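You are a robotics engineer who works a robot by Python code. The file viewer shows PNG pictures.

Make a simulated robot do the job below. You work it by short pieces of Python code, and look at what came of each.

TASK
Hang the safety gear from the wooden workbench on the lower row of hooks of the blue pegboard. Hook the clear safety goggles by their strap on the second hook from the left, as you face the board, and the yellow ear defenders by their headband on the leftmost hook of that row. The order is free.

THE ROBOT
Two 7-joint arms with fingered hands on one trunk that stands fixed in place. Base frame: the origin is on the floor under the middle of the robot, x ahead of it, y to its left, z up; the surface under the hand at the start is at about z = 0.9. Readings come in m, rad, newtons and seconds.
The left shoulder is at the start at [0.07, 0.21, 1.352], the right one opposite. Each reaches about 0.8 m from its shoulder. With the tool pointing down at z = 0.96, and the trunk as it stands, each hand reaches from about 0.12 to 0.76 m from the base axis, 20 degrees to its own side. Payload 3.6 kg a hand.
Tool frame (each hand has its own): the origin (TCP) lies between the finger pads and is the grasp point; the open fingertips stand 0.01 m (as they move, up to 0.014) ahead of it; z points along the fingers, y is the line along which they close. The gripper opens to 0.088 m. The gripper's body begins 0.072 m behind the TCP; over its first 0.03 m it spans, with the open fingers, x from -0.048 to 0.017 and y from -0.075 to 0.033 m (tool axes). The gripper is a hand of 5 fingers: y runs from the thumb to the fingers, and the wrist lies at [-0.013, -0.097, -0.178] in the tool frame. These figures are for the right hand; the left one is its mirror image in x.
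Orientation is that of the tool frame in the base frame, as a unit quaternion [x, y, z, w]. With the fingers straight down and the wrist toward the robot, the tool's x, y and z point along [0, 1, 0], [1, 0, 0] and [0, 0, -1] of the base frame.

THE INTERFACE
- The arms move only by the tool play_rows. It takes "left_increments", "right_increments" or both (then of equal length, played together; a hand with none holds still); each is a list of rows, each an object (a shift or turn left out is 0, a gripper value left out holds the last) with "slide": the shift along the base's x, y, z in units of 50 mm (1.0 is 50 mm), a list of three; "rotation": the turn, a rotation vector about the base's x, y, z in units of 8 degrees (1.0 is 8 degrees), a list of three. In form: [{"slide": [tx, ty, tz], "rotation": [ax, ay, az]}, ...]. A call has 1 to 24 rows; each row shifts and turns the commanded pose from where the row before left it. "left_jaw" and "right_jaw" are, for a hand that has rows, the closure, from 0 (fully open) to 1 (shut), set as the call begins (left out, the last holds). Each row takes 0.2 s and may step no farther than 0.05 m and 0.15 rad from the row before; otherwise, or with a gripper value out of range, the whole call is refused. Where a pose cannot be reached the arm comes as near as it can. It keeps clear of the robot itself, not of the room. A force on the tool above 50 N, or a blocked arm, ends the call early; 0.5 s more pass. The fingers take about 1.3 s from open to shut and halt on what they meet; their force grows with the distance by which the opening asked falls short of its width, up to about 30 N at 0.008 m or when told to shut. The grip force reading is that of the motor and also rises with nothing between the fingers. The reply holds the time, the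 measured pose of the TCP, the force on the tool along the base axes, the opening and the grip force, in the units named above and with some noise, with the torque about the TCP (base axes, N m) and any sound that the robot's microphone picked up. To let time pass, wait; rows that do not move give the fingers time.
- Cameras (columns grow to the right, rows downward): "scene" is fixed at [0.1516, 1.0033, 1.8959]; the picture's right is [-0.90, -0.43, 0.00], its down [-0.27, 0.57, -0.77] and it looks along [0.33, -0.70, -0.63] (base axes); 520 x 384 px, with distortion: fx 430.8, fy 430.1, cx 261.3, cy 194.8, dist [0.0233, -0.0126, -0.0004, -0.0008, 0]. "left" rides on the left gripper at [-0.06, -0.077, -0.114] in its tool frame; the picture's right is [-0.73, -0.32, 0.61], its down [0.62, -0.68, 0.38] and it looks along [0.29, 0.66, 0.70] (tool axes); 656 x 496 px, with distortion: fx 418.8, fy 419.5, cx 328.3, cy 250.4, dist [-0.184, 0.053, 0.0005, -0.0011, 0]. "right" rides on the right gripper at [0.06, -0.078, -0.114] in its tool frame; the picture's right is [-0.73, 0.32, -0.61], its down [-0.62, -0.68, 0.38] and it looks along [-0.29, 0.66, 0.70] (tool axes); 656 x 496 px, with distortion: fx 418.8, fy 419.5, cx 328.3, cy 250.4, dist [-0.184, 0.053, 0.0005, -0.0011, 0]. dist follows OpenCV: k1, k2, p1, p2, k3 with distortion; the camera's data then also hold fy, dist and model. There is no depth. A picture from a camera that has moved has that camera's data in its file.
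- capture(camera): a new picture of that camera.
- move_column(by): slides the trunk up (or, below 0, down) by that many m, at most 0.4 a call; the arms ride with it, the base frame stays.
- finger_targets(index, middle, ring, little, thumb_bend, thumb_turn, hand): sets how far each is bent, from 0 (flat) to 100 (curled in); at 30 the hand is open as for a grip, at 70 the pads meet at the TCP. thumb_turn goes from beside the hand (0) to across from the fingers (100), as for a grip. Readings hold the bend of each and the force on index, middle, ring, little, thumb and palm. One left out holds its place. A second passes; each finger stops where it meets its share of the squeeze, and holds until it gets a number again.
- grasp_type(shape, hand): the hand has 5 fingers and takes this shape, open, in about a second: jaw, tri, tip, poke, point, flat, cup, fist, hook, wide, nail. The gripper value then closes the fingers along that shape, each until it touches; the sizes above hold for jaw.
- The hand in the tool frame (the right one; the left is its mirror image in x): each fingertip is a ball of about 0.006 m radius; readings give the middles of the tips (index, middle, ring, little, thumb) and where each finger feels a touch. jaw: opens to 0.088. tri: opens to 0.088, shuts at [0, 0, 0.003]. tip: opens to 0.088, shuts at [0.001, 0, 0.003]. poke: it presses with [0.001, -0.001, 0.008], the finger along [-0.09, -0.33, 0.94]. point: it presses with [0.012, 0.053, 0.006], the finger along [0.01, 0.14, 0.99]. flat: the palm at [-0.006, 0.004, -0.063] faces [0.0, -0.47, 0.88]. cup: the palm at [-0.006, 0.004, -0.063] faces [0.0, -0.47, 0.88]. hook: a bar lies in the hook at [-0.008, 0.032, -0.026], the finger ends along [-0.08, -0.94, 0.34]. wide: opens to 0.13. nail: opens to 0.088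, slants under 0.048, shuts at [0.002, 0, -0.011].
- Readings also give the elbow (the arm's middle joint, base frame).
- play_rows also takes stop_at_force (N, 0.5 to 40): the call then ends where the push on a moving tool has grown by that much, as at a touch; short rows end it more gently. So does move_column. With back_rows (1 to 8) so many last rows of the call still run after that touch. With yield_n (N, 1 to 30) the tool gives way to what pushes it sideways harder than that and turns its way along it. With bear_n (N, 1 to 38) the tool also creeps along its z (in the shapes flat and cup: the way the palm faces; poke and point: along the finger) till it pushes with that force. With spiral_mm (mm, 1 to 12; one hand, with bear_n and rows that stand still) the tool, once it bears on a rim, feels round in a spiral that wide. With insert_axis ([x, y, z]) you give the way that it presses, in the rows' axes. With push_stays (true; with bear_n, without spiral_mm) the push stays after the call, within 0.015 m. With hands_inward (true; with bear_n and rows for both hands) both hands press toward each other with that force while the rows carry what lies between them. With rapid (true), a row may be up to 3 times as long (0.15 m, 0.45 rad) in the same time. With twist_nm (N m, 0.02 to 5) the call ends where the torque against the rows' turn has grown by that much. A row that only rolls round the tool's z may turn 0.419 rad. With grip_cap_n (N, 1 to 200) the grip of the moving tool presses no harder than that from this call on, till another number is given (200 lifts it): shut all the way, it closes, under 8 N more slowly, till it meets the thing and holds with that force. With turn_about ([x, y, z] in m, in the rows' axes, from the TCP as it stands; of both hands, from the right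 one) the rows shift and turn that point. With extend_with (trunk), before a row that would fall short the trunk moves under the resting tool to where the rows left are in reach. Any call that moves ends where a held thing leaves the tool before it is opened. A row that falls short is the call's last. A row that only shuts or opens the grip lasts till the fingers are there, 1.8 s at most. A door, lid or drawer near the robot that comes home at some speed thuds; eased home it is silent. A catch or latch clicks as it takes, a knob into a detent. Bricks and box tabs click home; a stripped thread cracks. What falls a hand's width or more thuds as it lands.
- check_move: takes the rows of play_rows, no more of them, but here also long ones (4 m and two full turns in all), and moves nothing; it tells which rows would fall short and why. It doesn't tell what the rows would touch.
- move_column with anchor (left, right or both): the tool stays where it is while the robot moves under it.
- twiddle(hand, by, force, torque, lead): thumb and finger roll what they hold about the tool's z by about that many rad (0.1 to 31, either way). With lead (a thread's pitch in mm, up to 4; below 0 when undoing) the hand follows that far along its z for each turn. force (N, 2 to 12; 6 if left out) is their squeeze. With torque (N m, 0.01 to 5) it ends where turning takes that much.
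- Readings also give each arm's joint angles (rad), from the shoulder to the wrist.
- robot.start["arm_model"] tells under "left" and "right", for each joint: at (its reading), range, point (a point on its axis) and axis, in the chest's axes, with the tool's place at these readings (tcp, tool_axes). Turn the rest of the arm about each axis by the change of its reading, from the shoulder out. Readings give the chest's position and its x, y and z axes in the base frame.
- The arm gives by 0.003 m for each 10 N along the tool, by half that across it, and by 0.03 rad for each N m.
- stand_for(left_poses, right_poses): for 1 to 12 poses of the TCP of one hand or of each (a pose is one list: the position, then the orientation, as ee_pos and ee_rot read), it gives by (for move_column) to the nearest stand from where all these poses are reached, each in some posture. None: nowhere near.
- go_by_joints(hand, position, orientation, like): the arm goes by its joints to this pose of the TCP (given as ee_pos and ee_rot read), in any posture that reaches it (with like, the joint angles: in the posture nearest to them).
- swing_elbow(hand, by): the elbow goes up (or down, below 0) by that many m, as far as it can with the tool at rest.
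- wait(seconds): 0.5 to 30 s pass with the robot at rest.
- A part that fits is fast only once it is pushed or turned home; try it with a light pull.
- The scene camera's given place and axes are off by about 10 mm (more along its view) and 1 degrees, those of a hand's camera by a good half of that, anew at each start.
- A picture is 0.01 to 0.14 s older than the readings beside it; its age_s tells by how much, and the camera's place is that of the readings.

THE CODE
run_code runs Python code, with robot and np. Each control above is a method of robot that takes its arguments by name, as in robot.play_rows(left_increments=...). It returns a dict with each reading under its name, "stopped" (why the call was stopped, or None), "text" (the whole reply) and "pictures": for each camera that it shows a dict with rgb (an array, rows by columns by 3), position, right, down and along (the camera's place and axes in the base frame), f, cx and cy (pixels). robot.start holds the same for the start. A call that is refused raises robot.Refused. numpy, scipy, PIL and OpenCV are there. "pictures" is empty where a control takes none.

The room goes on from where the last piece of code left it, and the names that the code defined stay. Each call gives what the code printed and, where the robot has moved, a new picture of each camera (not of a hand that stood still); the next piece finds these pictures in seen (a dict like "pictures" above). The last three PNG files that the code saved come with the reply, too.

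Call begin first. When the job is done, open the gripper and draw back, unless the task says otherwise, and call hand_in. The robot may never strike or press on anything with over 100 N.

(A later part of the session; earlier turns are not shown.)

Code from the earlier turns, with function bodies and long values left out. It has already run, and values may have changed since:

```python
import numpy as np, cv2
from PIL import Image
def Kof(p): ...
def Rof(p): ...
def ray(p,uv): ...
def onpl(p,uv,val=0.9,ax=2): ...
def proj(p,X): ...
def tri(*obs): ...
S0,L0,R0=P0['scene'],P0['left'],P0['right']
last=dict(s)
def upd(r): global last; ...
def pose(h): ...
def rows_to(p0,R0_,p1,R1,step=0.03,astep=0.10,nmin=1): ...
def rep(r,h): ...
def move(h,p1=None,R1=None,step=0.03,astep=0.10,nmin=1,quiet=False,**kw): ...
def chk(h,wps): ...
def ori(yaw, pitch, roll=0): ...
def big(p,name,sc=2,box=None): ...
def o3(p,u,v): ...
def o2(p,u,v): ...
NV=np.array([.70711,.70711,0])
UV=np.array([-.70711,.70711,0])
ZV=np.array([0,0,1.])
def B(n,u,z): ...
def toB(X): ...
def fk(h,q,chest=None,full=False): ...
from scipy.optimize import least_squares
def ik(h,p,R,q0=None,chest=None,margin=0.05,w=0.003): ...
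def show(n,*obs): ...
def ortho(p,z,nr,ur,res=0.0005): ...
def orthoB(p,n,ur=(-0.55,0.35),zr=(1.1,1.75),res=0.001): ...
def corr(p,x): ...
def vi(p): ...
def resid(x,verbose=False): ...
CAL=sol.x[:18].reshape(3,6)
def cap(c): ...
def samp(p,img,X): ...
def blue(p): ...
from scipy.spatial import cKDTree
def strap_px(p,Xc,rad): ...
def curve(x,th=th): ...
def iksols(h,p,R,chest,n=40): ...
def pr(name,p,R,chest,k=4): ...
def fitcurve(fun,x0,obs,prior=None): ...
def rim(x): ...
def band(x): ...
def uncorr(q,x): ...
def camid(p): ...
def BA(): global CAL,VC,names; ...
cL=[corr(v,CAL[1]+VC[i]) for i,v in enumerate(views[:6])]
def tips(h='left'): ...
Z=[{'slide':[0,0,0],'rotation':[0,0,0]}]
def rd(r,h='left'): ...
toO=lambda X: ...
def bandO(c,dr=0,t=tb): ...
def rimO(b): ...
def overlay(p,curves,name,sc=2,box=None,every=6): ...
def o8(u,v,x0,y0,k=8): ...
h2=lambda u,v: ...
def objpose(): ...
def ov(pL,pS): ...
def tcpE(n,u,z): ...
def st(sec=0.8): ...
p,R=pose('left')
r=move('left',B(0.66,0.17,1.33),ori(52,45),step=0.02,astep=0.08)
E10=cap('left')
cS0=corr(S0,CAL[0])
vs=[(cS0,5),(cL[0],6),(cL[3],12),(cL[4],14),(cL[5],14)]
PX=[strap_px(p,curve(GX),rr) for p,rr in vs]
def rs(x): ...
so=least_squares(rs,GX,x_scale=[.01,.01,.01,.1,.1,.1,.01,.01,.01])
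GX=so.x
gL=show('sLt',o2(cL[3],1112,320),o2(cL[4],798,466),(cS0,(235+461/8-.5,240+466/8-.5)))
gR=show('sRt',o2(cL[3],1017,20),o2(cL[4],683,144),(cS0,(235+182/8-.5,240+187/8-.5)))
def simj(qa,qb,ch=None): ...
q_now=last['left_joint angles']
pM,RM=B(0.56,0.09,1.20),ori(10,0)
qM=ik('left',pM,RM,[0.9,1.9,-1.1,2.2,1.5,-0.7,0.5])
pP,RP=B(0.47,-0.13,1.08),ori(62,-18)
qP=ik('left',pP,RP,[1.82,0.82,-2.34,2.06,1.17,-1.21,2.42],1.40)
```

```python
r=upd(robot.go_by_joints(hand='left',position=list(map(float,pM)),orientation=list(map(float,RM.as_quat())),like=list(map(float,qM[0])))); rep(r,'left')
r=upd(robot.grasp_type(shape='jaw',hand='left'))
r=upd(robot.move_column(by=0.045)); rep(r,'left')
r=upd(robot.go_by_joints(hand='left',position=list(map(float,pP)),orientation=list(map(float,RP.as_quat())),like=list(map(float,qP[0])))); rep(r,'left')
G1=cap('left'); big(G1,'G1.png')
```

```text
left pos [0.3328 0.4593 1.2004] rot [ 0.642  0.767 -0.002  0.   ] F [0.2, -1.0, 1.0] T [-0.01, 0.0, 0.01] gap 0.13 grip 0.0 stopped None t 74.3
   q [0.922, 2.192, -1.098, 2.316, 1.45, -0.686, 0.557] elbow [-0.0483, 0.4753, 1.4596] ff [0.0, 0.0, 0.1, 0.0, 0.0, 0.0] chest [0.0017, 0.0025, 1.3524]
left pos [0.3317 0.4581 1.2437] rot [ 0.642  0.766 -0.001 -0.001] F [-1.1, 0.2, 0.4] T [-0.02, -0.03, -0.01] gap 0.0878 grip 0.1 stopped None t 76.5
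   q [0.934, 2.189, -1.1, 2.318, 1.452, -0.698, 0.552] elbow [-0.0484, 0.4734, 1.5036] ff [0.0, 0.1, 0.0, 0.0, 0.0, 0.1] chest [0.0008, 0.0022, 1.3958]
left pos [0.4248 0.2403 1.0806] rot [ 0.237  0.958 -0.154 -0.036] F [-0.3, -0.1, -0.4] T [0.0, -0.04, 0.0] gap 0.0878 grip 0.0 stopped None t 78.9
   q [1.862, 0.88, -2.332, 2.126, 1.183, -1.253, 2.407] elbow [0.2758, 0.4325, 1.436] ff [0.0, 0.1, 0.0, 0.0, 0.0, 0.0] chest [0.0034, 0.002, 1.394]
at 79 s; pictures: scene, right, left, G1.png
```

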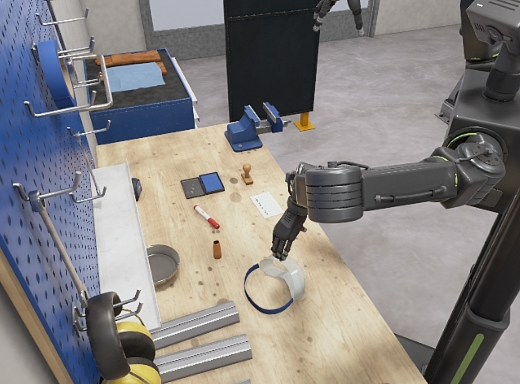

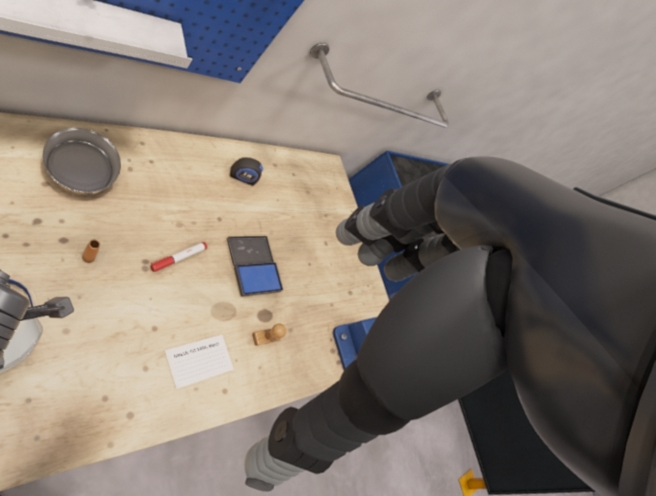

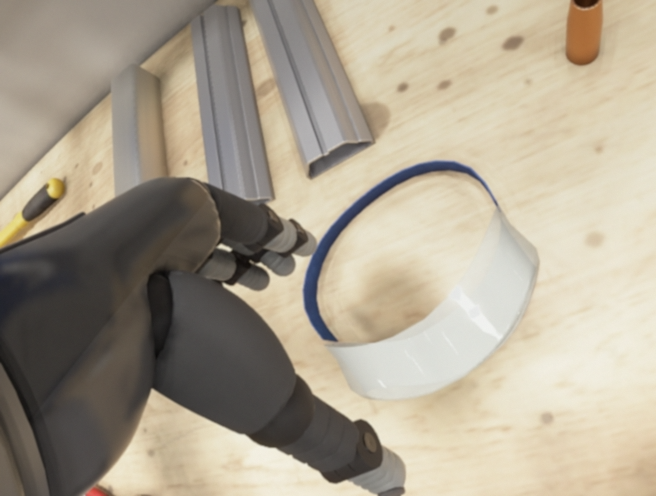

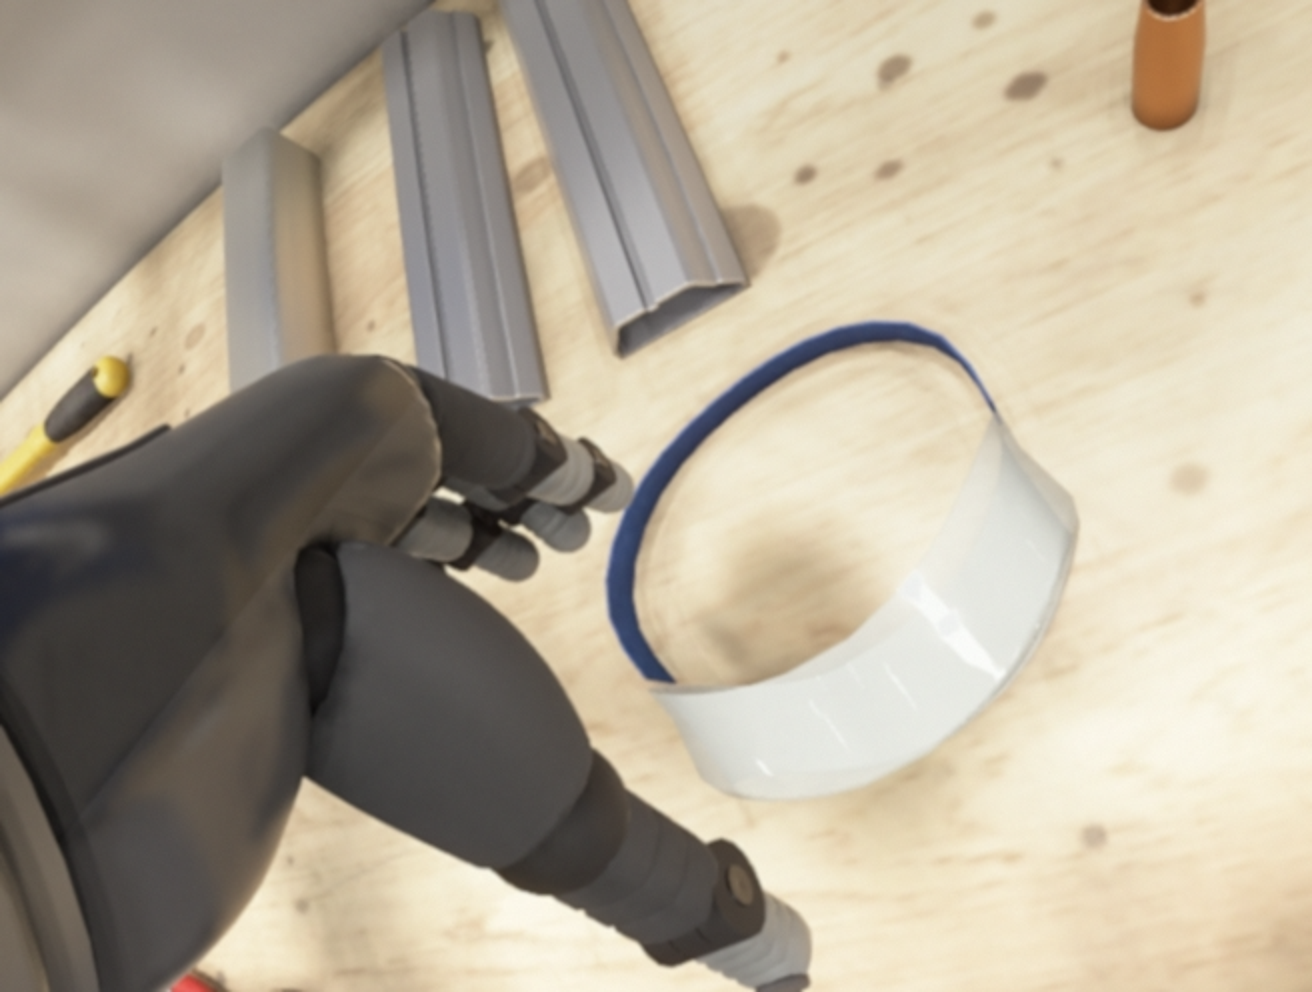

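```python
gy=np.radians(17.3); gF=np.cos(gy)*NV+np.sin(gy)*UV; gLft=np.cross(ZV,gF); gO=(gL+gR)/2; gO[2]=0
def orthoG(p,z,res=0.0005):
    fs=np.arange(0.02,-0.11,-res); ls=np.arange(0.1,-0.1,-res); Lg,Fg=np.meshgrid(ls,fs)
    X=gO+Fg[...,None]*gF+Lg[...,None]*gLft+z*ZV
    uv=proj(p,X.reshape(-1,3)).reshape(*Lg.shape,2).astype(np.float32)
    im=cv2.remap(p['rgb'],uv[...,0],uv[...,1],cv2.INTER_CUBIC).astype(float)
    im=np.clip((im-150)*2.4,0,255).astype(np.uint8).copy()
    for f in (0,-0.02,-0.04,-0.06,-0.08):
        y=int((0.02-f)/res); cv2.line(im,(190,y),(210,y),(255,0,0),1); cv2.putText(im,'%.2f'%f,(212,y+3),0,.3,(255,0,0),1)
    cv2.line(im,(200,0),(200,260),(0,160,0),1); cv2.putText(im,'z%.3f'%z,(2,12),0,.4,(255,0,0),1)
    return im
Image.fromarray(np.vstack([np.hstack([orthoG(p,z) for p in (cS0,cL[3],cL[4],G1)]) for z in (0.95,0.965,0.98,0.995)])).save('og.png')
print(toB(gO))
```

```text
[ 0.5112 -0.1287  0.    ]
at 79 s; pictures: og.png
```

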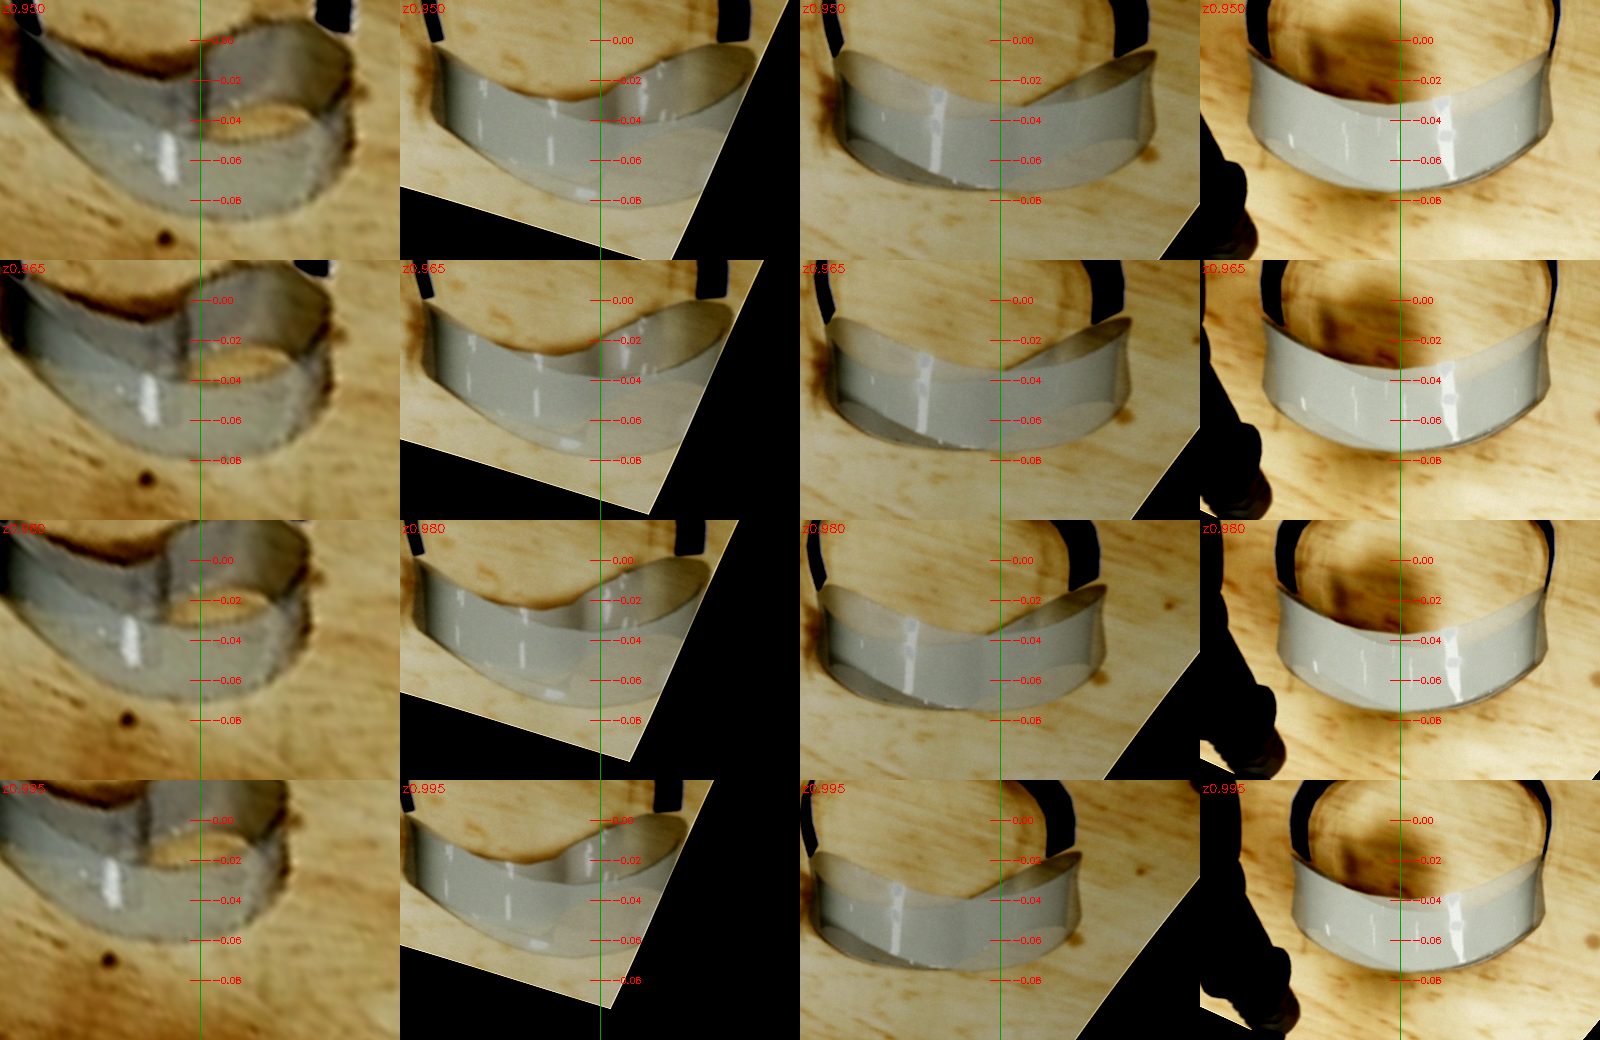

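```python
RG=ori(62.3,-15); pG=gO-0.056*gF-0.006*gLft+0.949*ZV; zt=RG.apply([0,0,1])
r=chk('left',[(pG-0.07*zt,RG),(pG,RG),(pG+[0,0,0.1],RG),(B(0.56,-0.07,1.12),ori(52,10)),(B(0.66,-0.035,1.25),ori(45,50)),(B(0.74,-0.035,1.31),ori(45,80)),(B(0.86,-0.035,1.32),ori(45,80)),(B(0.86,-0.035,1.285),ori(45,80))])
r=move('left',pG-0.06*zt,RG,step=0.012)
G2=cap('left'); big(G2,'G2.png')
r=move('left',pG,RG,step=0.006,stop_at_force=3)
print(toB(tips()))
G3=cap('left'); big(G3,'G3.png'); big(cap('scene'),'S.png',8,(225,210,345,330))
```

```text
13 rows: left hand would fall short: row 5, 6, 7, 8, 9, 10, 11, 12, 13 (row 5: joint 3, 6 at its end (1 is at the shoulder); short by 0.025 m and 0.087 rad; another posture of the arm reaches the last pose; with extend_with the robot looks for a place from which the rows are in reach)
left fingertips at the last pose, as now bent (base frame): [[0.643, 0.587, 1.332], [0.634, 0.598, 1.333], [0.622, 0.606, 1.334], [0.601, 0.604, 1.334], [0.627, 0.578, 1.235]]
left pos [0.4382 0.233  1.0071] rot [ 0.24   0.962 -0.127 -0.034] F [-0.4, 0.2, -0.5] T [0.0, 0.01, 0.0] gap 0.0878 grip 0.0 stopped None t 81.3
   q [1.639, 0.73, -2.334, 1.946, 1.035, -1.189, 2.515] elbow [0.3135, 0.4006, 1.3945] ff [0.2, 0.0, 0.0, 0.0, 0.0, 0.0] chest [0.0042, 0.0016, 1.397]
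   err [-0.0007  0.0012  0.0001] 0.4456879474114193
left pos [0.433  0.2144 0.9488] rot [ 0.234  0.964 -0.125 -0.031] F [-0.3, 0.3, 0.1] T [-0.02, -0.02, 0.0] gap 0.0878 grip 0.1 stopped None t 84.2
   q [1.447, 0.654, -2.274, 1.829, 0.934, -1.178, 2.585] elbow [0.3221, 0.378, 1.3421] ff [0.1, 0.1, 0.0, 0.0, 0.1, 0.1] chest [0.0039, 0.0013, 1.3949]
   err [ 0.0013 -0.0037 -0.0002] 0.45786623301057244
[[ 0.5039 -0.1452  0.9343]
 [ 0.4998 -0.1315  0.9335]
 [ 0.4971 -0.118   0.9361]
 [ 0.4942 -0.1038  0.9515]
 [ 0.4116 -0.1695  0.9604]]
at 84 s; pictures: scene, left, G2.png, G3.png, S.png
```

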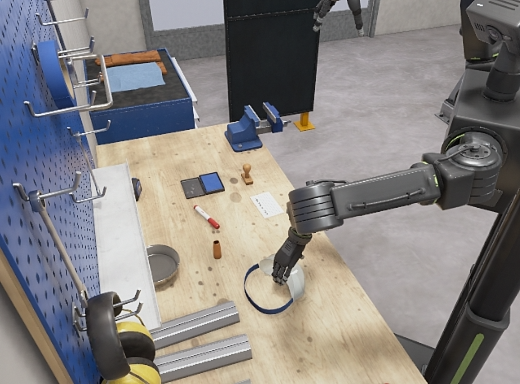

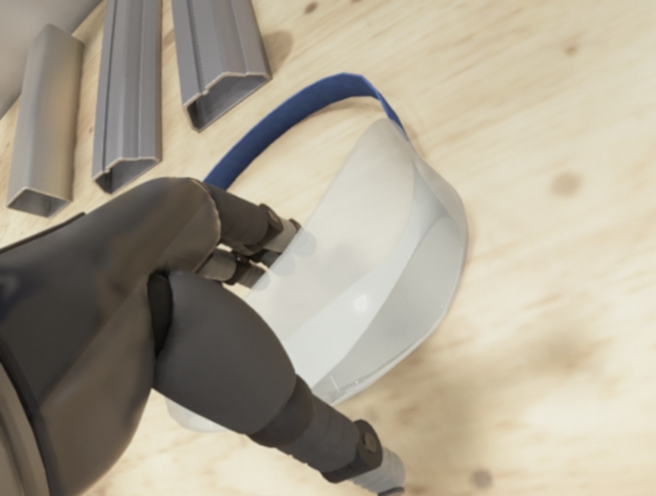

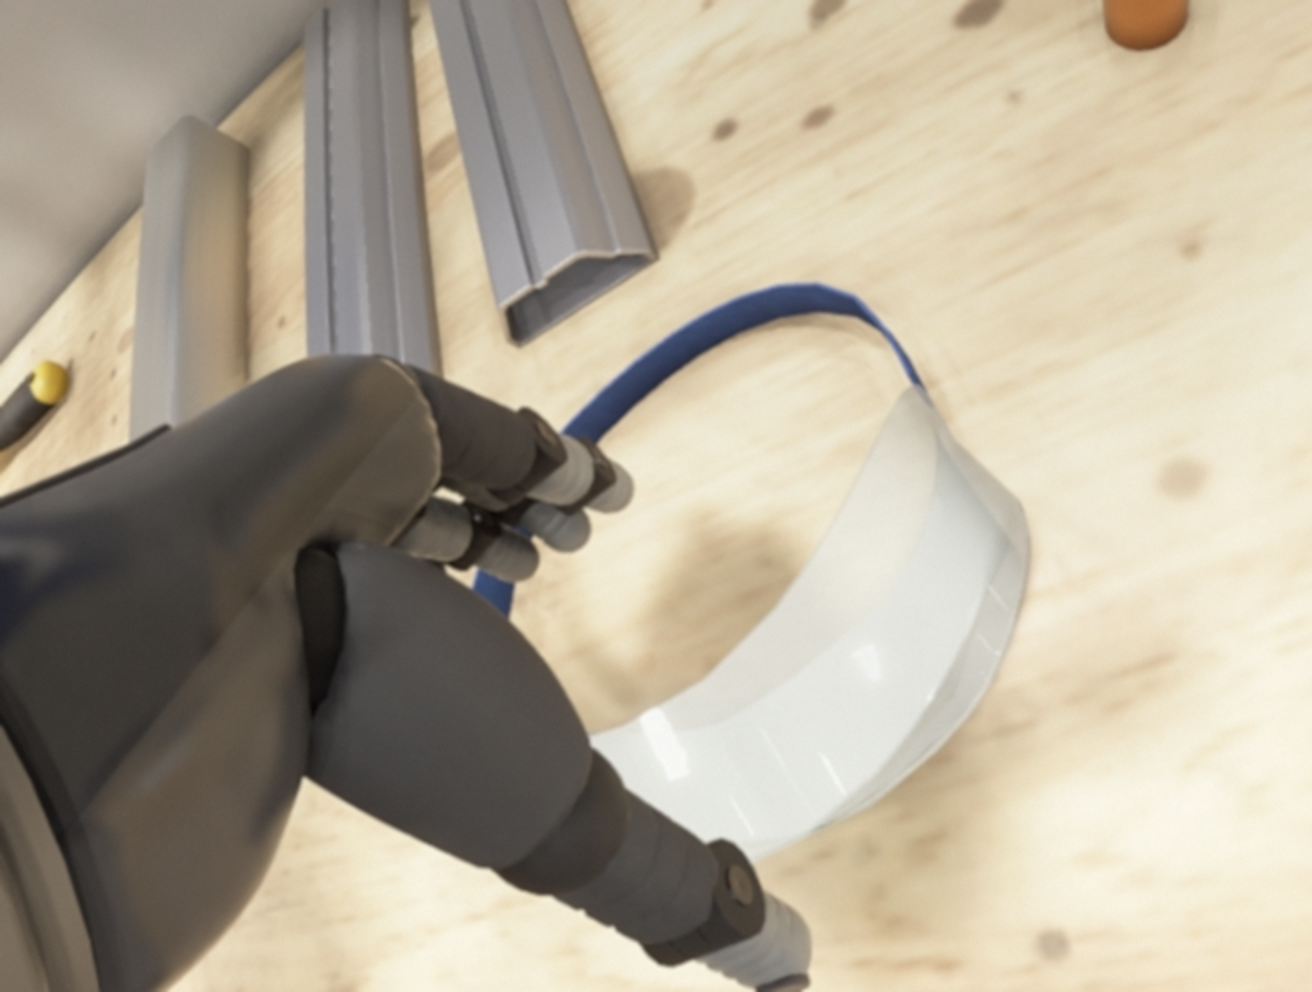

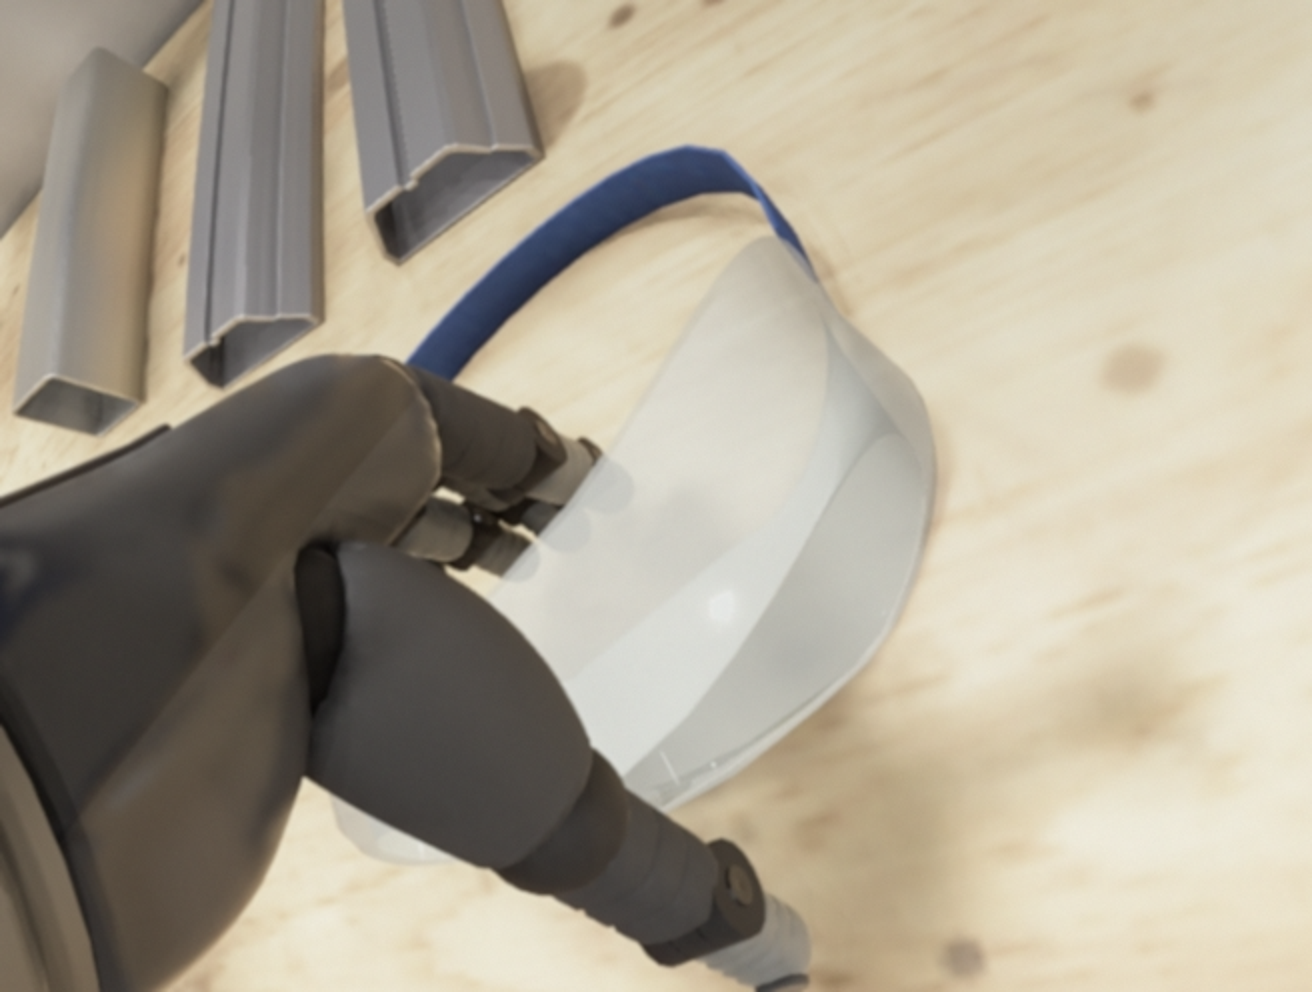

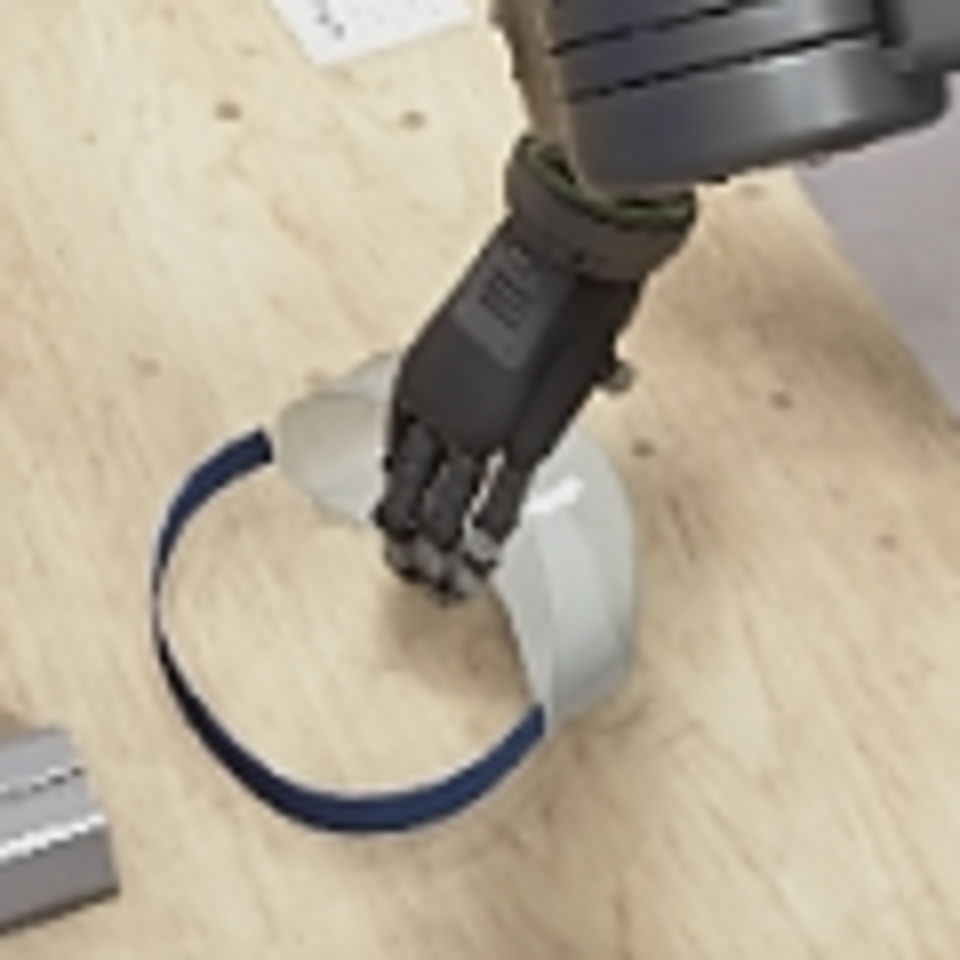

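```python
r=move('left',pG,RG,step=0.003,quiet=True)
r=upd(robot.play_rows(left_increments=Z*9,left_jaw=1.0,grip_cap_n=10)); rd(r)
G4=cap('left'); big(G4,'G4.png')
p,R=pose('left')
r=move('left',p+[0,0,0.03],R,step=0.005)
r=upd(robot.wait(seconds=1.0)); rd(r)
G5=cap('left'); big(G5,'G5.png'); S5=cap('scene'); big(S5,'S.png',8,(225,210,345,330))
```

```text
clock: 88.3
left_ee_pos: [0.4305, 0.2198, 0.9481]
left_ee_rot: [0.239, 0.963, -0.123, -0.031]
left_contact_force: [-1.2, 0.1, 1.1]
left_mean force: [0.03, -0.01, 0.2]
left_torque: [0.11, -0.06, -0.03]
left_finger_gap: 0.0417
left_grasp_force: 10.0
left_shape: jaw
left_bend: [51.0, 54.0, 49.0, 32.0, 50.0, 100.0]
left_finger forces: [4.9, 3.5, 1.0, 0.0, 9.5, 0.0]
left_fingertips: [[-0.0047, 0.0267, 0.0029], [0.0083, 0.024, 0.0032], [0.0221, 0.0293, -0.0002], [0.0363, 0.0469, -0.0163], [-0.0015, -0.0283, 0.0022]]
left_touch: [[-0.0061, 0.024, 0.004], [0.0104, 0.0194, 0.0052], [0.0245, 0.0249, 0.0009], -, [0.0, -0.0237, -0.0001]]
left_joint angles: [1.424, 0.686, -2.246, 1.84, 0.908, -1.196, 2.56]
left_elbow: [0.3151, 0.387, 1.3386]
left joints allow a turn about the tool's z of: [6.283, -1.571]
left pos [0.4303 0.2195 0.9788] rot [ 0.239  0.962 -0.126 -0.031] F [-0.5, 1.0, -0.4] T [-0.01, -0.03, -0.01] gap 0.04 grip 9.8 stopped None t 90.8
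   q [1.485, 0.73, -2.222, 1.918, 0.946, -1.248, 2.536] elbow [0.3138, 0.3961, 1.3579] ff [4.6, 2.8, 0.8, 0.0, 7.6, 0.0] chest [0.0029, 0.0009, 1.3951]
   err [-0.0002 -0.0003  0.0007] 0.35603086879524914
clock: 91.8
left_ee_pos: [0.4301, 0.219, 0.9788]
left_ee_rot: [0.239, 0.962, -0.126, -0.031]
left_contact_force: [0.3, 0.5, -0.4]
left_mean force: [-0.17, 0.04, -0.61]
left_torque: [-0.04, 0.0, -0.01]
left_finger_gap: 0.039
left_grasp_force: 10.2
left_shape: jaw
left_bend: [52.0, 55.0, 51.0, 32.0, 50.0, 100.0]
left_finger forces: [5.1, 3.3, 1.2, 0.1, 9.0, 0.0]
left_fingertips: [[-0.0046, 0.0258, 0.0032], [0.0092, 0.0218, 0.0031], [0.0228, 0.0278, 0.0004], [0.0363, 0.0469, -0.0163], [-0.0006, -0.0274, 0.0023]]
left_touch: [[-0.0059, 0.0226, 0.0035], [0.011, 0.0192, 0.0041], [0.0247, 0.0243, 0.0001], -, [0.0, -0.0232, 0.0019]]
left_joint angles: [1.485, 0.73, -2.222, 1.918, 0.946, -1.248, 2.538]
left_elbow: [0.3139, 0.3974, 1.359]
at 92 s; pictures: scene, left, G4.png, G5.png, S.png
```

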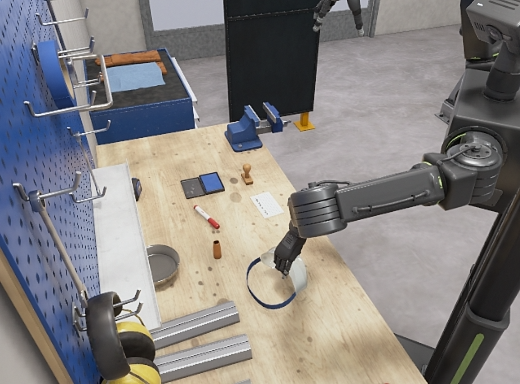

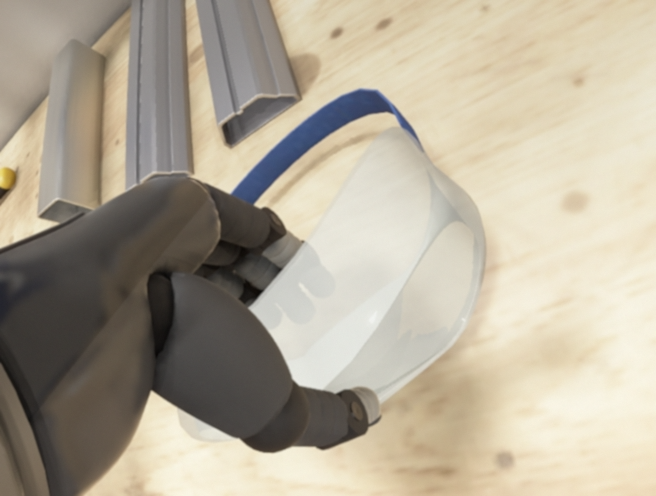

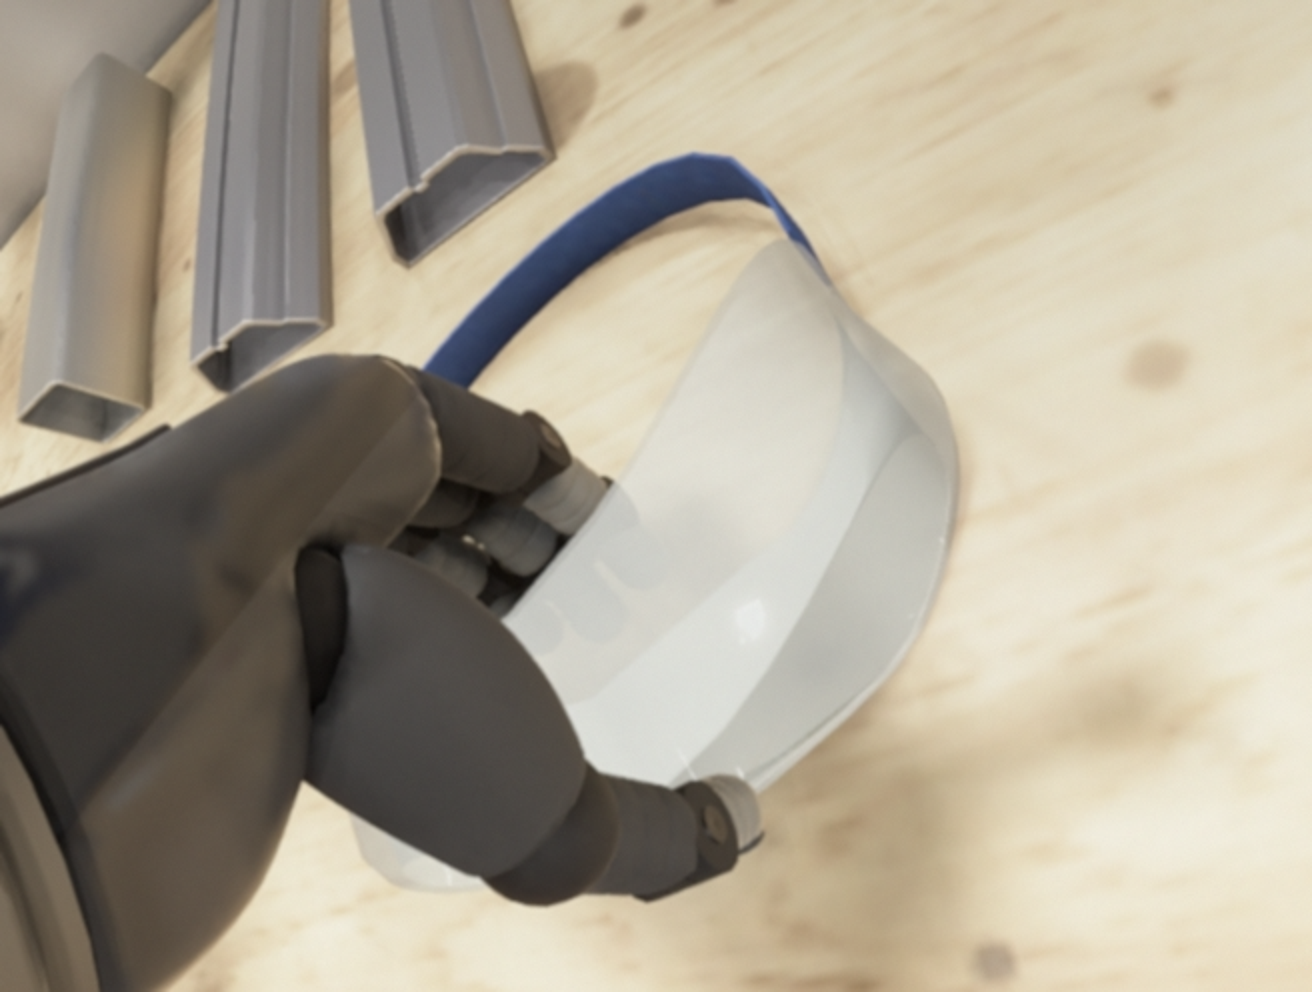

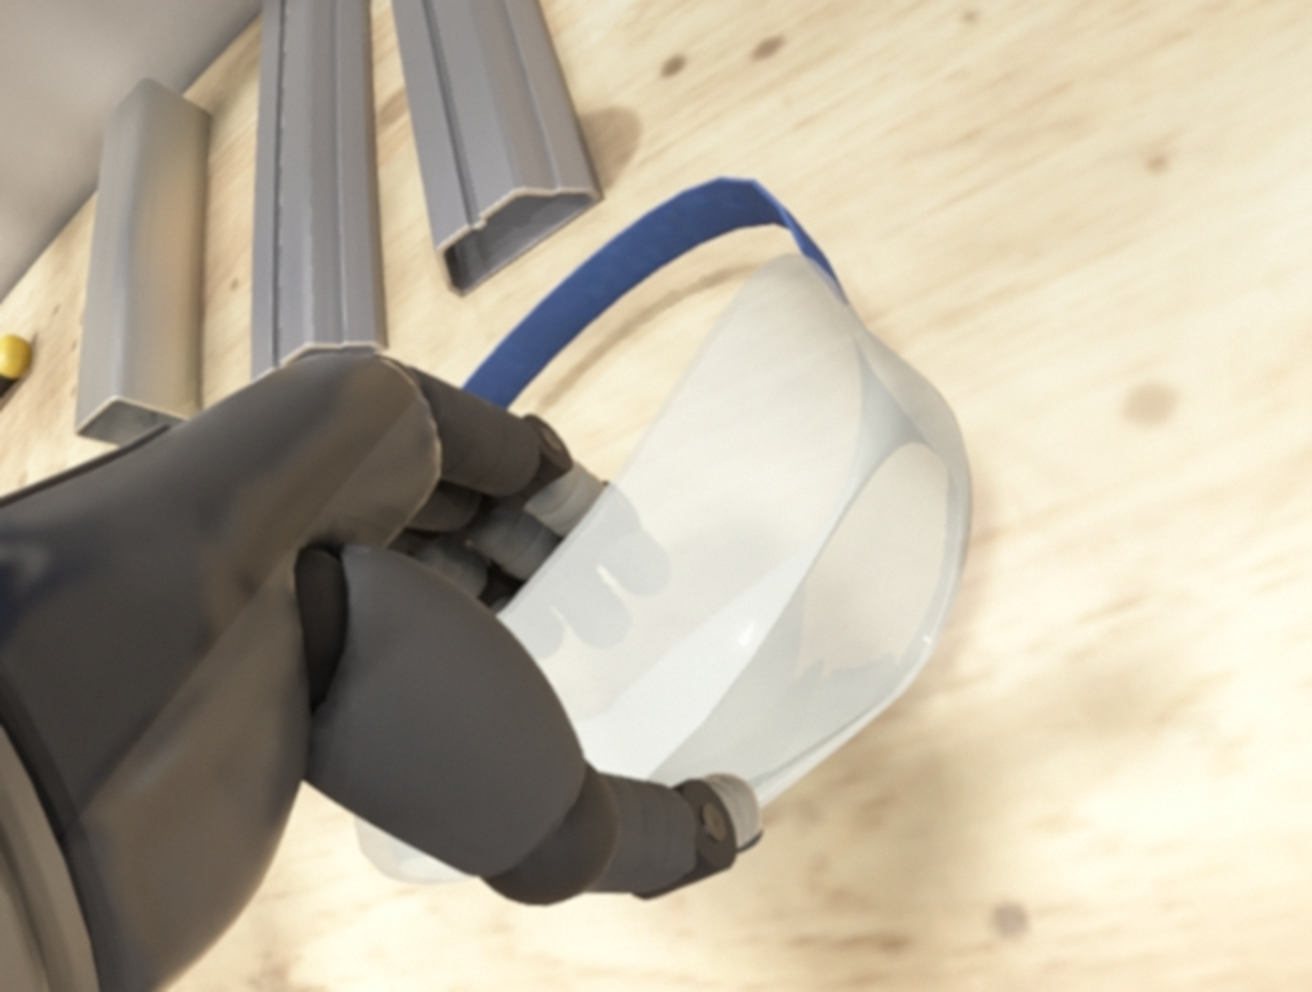

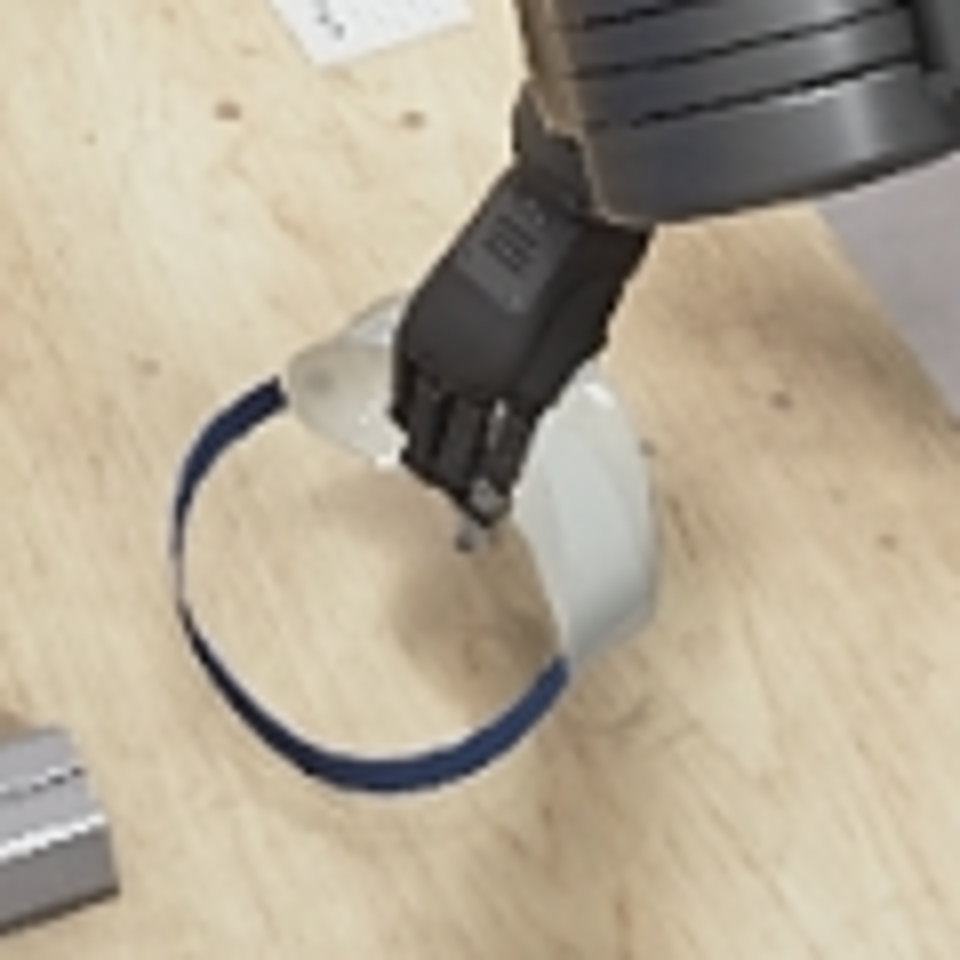

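```python
tail=[(B(0.74,-0.035,1.31),ori(45,80)),(B(0.86,-0.035,1.32),ori(45,80)),(B(0.86,-0.035,1.285),ori(45,80))]
for W in ([(B(0.48,-0.12,1.03),ori(55,-15)),(B(0.55,0.0,1.08),ori(20,-5)),(B(0.62,0.0,1.17),ori(25,35))],
          [(B(0.48,-0.12,1.03),ori(55,-15)),(B(0.58,-0.04,1.07),ori(30,0)),(B(0.66,-0.03,1.15),ori(30,40))],
          [(B(0.48,-0.12,1.03),ori(55,-15)),(B(0.55,0.06,1.10),ori(10,-5)),(B(0.63,0.05,1.19),ori(20,40))]):
    r=chk('left',W+tail)
r=upd(robot.wait(seconds=1.5)); rd(r)
G6=cap('left'); 
Image.fromarray((G5['rgb']//2+G6['rgb']//2)).resize((1312,992)).save('d.png')
```

```text
13 rows: left hand would fall short: row 9 (row 9: joint 6 at its end (1 is at the shoulder); short by 0.018 m and 0.087 rad; another posture of the arm reaches the last pose; with extend_with the robot looks for a place from which the rows are in reach)
left fingertips at the last pose, as now bent (base frame): [[0.642, 0.586, 1.31], [0.632, 0.596, 1.306], [0.62, 0.604, 1.313], [0.602, 0.605, 1.334], [0.631, 0.583, 1.258]]
12 rows: every row is in reach
left fingertips at the last pose, as now bent (base frame): [[0.642, 0.586, 1.31], [0.632, 0.596, 1.306], [0.62, 0.604, 1.312], [0.602, 0.605, 1.334], [0.631, 0.583, 1.258]]
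13 rows: left hand would fall short: row 10 (row 10: joint 3, 6 at its end (1 is at the shoulder); short by 0.061 m and 0.279 rad; another posture of the arm reaches the last pose; with extend_with the robot looks for a place from which the rows are in reach)
left fingertips at the last pose, as now bent (base frame): [[0.642, 0.586, 1.31], [0.632, 0.596, 1.306], [0.621, 0.604, 1.312], [0.603, 0.605, 1.334], [0.631, 0.583, 1.258]]
clock: 93.3
left_ee_pos: [0.4301, 0.219, 0.9788]
left_ee_rot: [0.239, 0.962, -0.126, -0.031]
left_contact_force: [-0.7, 0.3, -0.9]
left_mean force: [-0.21, 0.0, -0.86]
left_torque: [0.01, 0.01, 0.01]
left_finger_gap: 0.0387
left_grasp_force: 10.2
left_shape: jaw
left_bend: [52.0, 55.0, 51.0, 32.0, 50.0, 100.0]
left_finger forces: [5.1, 3.3, 1.1, 0.0, 9.0, 0.0]
left_fingertips: [[-0.0046, 0.0258, 0.0032], [0.0092, 0.0218, 0.0031], [0.0228, 0.0278, 0.0004], [0.0363, 0.0469, -0.0163], [-0.0006, -0.0274, 0.0023]]
left_touch: [[-0.0057, 0.0226, 0.004], [0.0114, 0.0188, 0.004], [0.0251, 0.024, 0.0001], -, [-0.0006, -0.0231, 0.0025]]
left_joint angles: [1.485, 0.73, -2.222, 1.918, 0.946, -1.248, 2.538]
left_elbow: [0.3139, 0.3974, 1.359]
at 93 s; pictures: scene, d.png
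```

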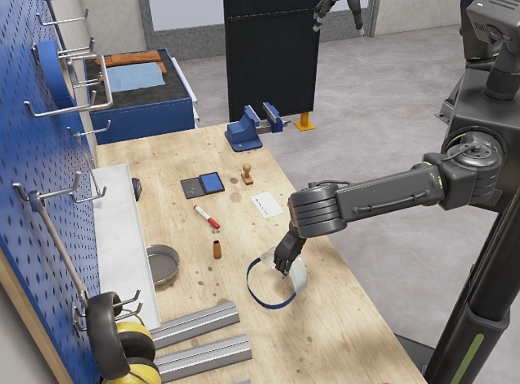

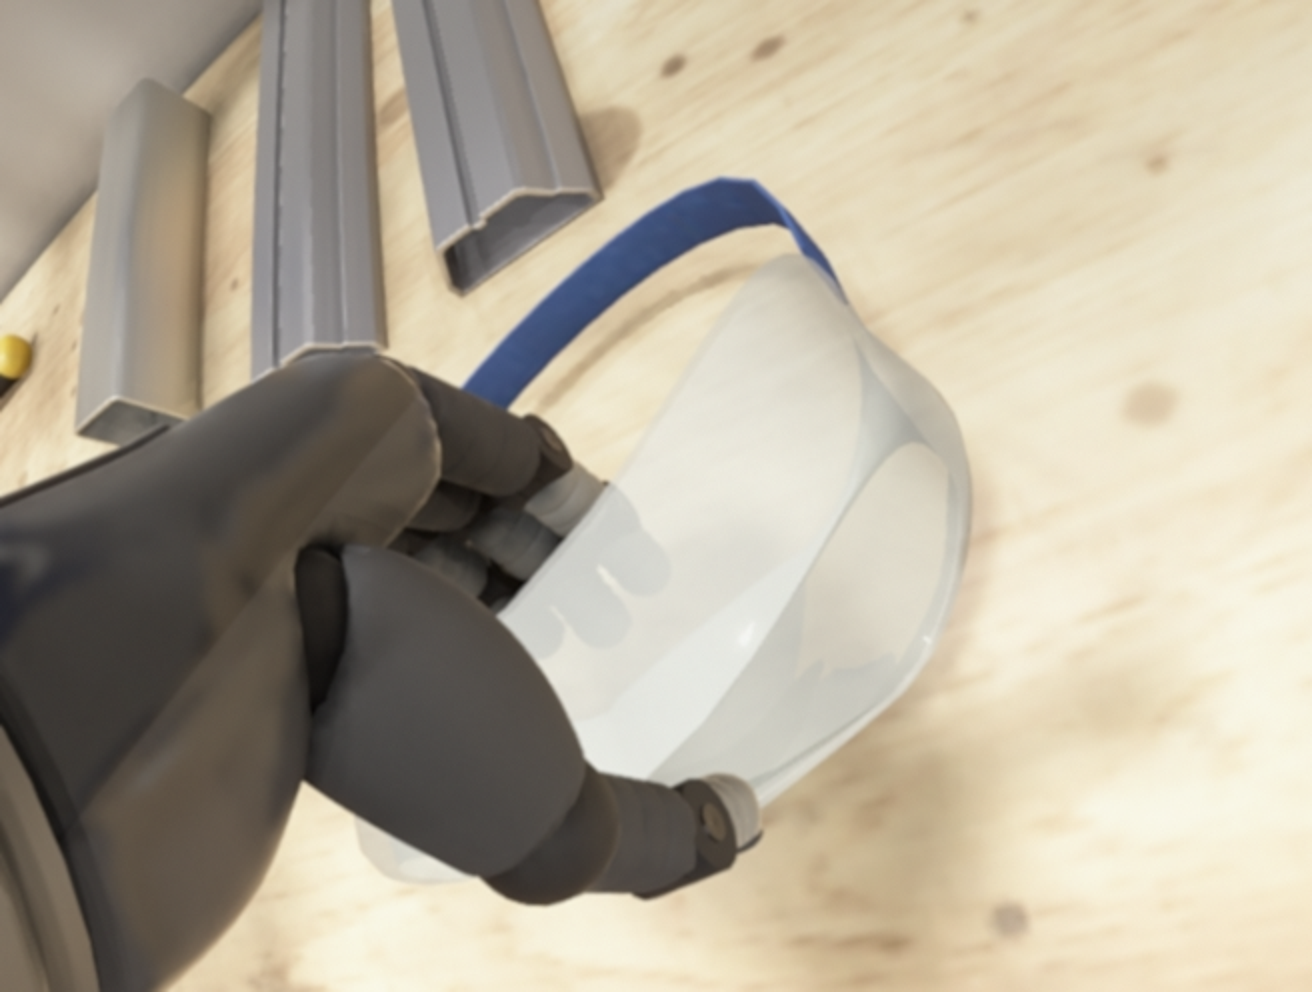

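```python
W=[(B(0.48,-0.12,1.03),ori(55,-15)),(B(0.58,-0.04,1.07),ori(30,0)),(B(0.65,-0.03,1.15),ori(30,40))]
def ok(r): return 'every row is in reach' in r['text']
for i,w in enumerate(W):
    r=move('left',*w,step=0.015,astep=0.06)
    pp,RR=pose('left')
    if r['stopped'] or np.linalg.norm(pp-w[0])>0.008: break
r=chk('left',tail)
G7=cap('left'); big(G7,'G7.png'); big(cap('scene'),'S.png',3)
```

```text
left pos [0.425  0.2569 1.0279] rot [ 0.3    0.945 -0.125 -0.041] F [-0.3, -0.1, -0.4] T [-0.02, 0.02, -0.01] gap 0.0393 grip 9.7 stopped None t 95.6
   q [1.656, 0.915, -2.269, 2.07, 0.956, -1.241, 2.325] elbow [0.2766, 0.4394, 1.3919] ff [5.0, 3.1, 1.4, 0.1, 9.0, 0.1] chest [0.0029, 0.0018, 1.3924]
   err [ 0.0007  0.0023 -0.0021] 0.305234609501303
left pos [0.4377 0.3822 1.0729] rot [0.5   0.866 0.    0.001] F [-0.1, 0.3, -0.7] T [-0.02, 0.03, 0.0] gap 0.0393 grip 10.4 stopped None t 98.0
   q [1.662, 1.407, -2.185, 2.149, 0.548, -1.077, 1.669] elbow [0.1476, 0.5068, 1.3815] ff [5.4, 3.2, 1.3, 0.0, 9.0, 0.1] chest [0.0027, 0.0021, 1.3929]
   err [-0.0007  0.0004  0.0029] 0.1146032857447737
left pos [0.4809 0.4362 1.1474] rot [0.471 0.813 0.294 0.172] F [-0.5, 0.2, -0.6] T [0.01, 0.03, -0.04] gap 0.0392 grip 10.0 stopped None t 101.0
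   q [1.536, 1.485, -2.178, 2.185, -0.321, -1.251, 2.039] elbow [0.1181, 0.5177, 1.3787] ff [5.1, 3.0, 1.4, 0.0, 9.1, 0.0] chest [0.0028, 0.0025, 1.3937]
   err [ 0.0001 -0.0022 -0.0026] 0.31258456668306334
6 rows: every row is in reach
left fingertips at the last pose, as now bent (base frame): [[0.642, 0.586, 1.311], [0.631, 0.596, 1.307], [0.62, 0.604, 1.313], [0.602, 0.604, 1.335], [0.632, 0.582, 1.258]]
at 101 s; pictures: scene, left, G7.png, S.png
```

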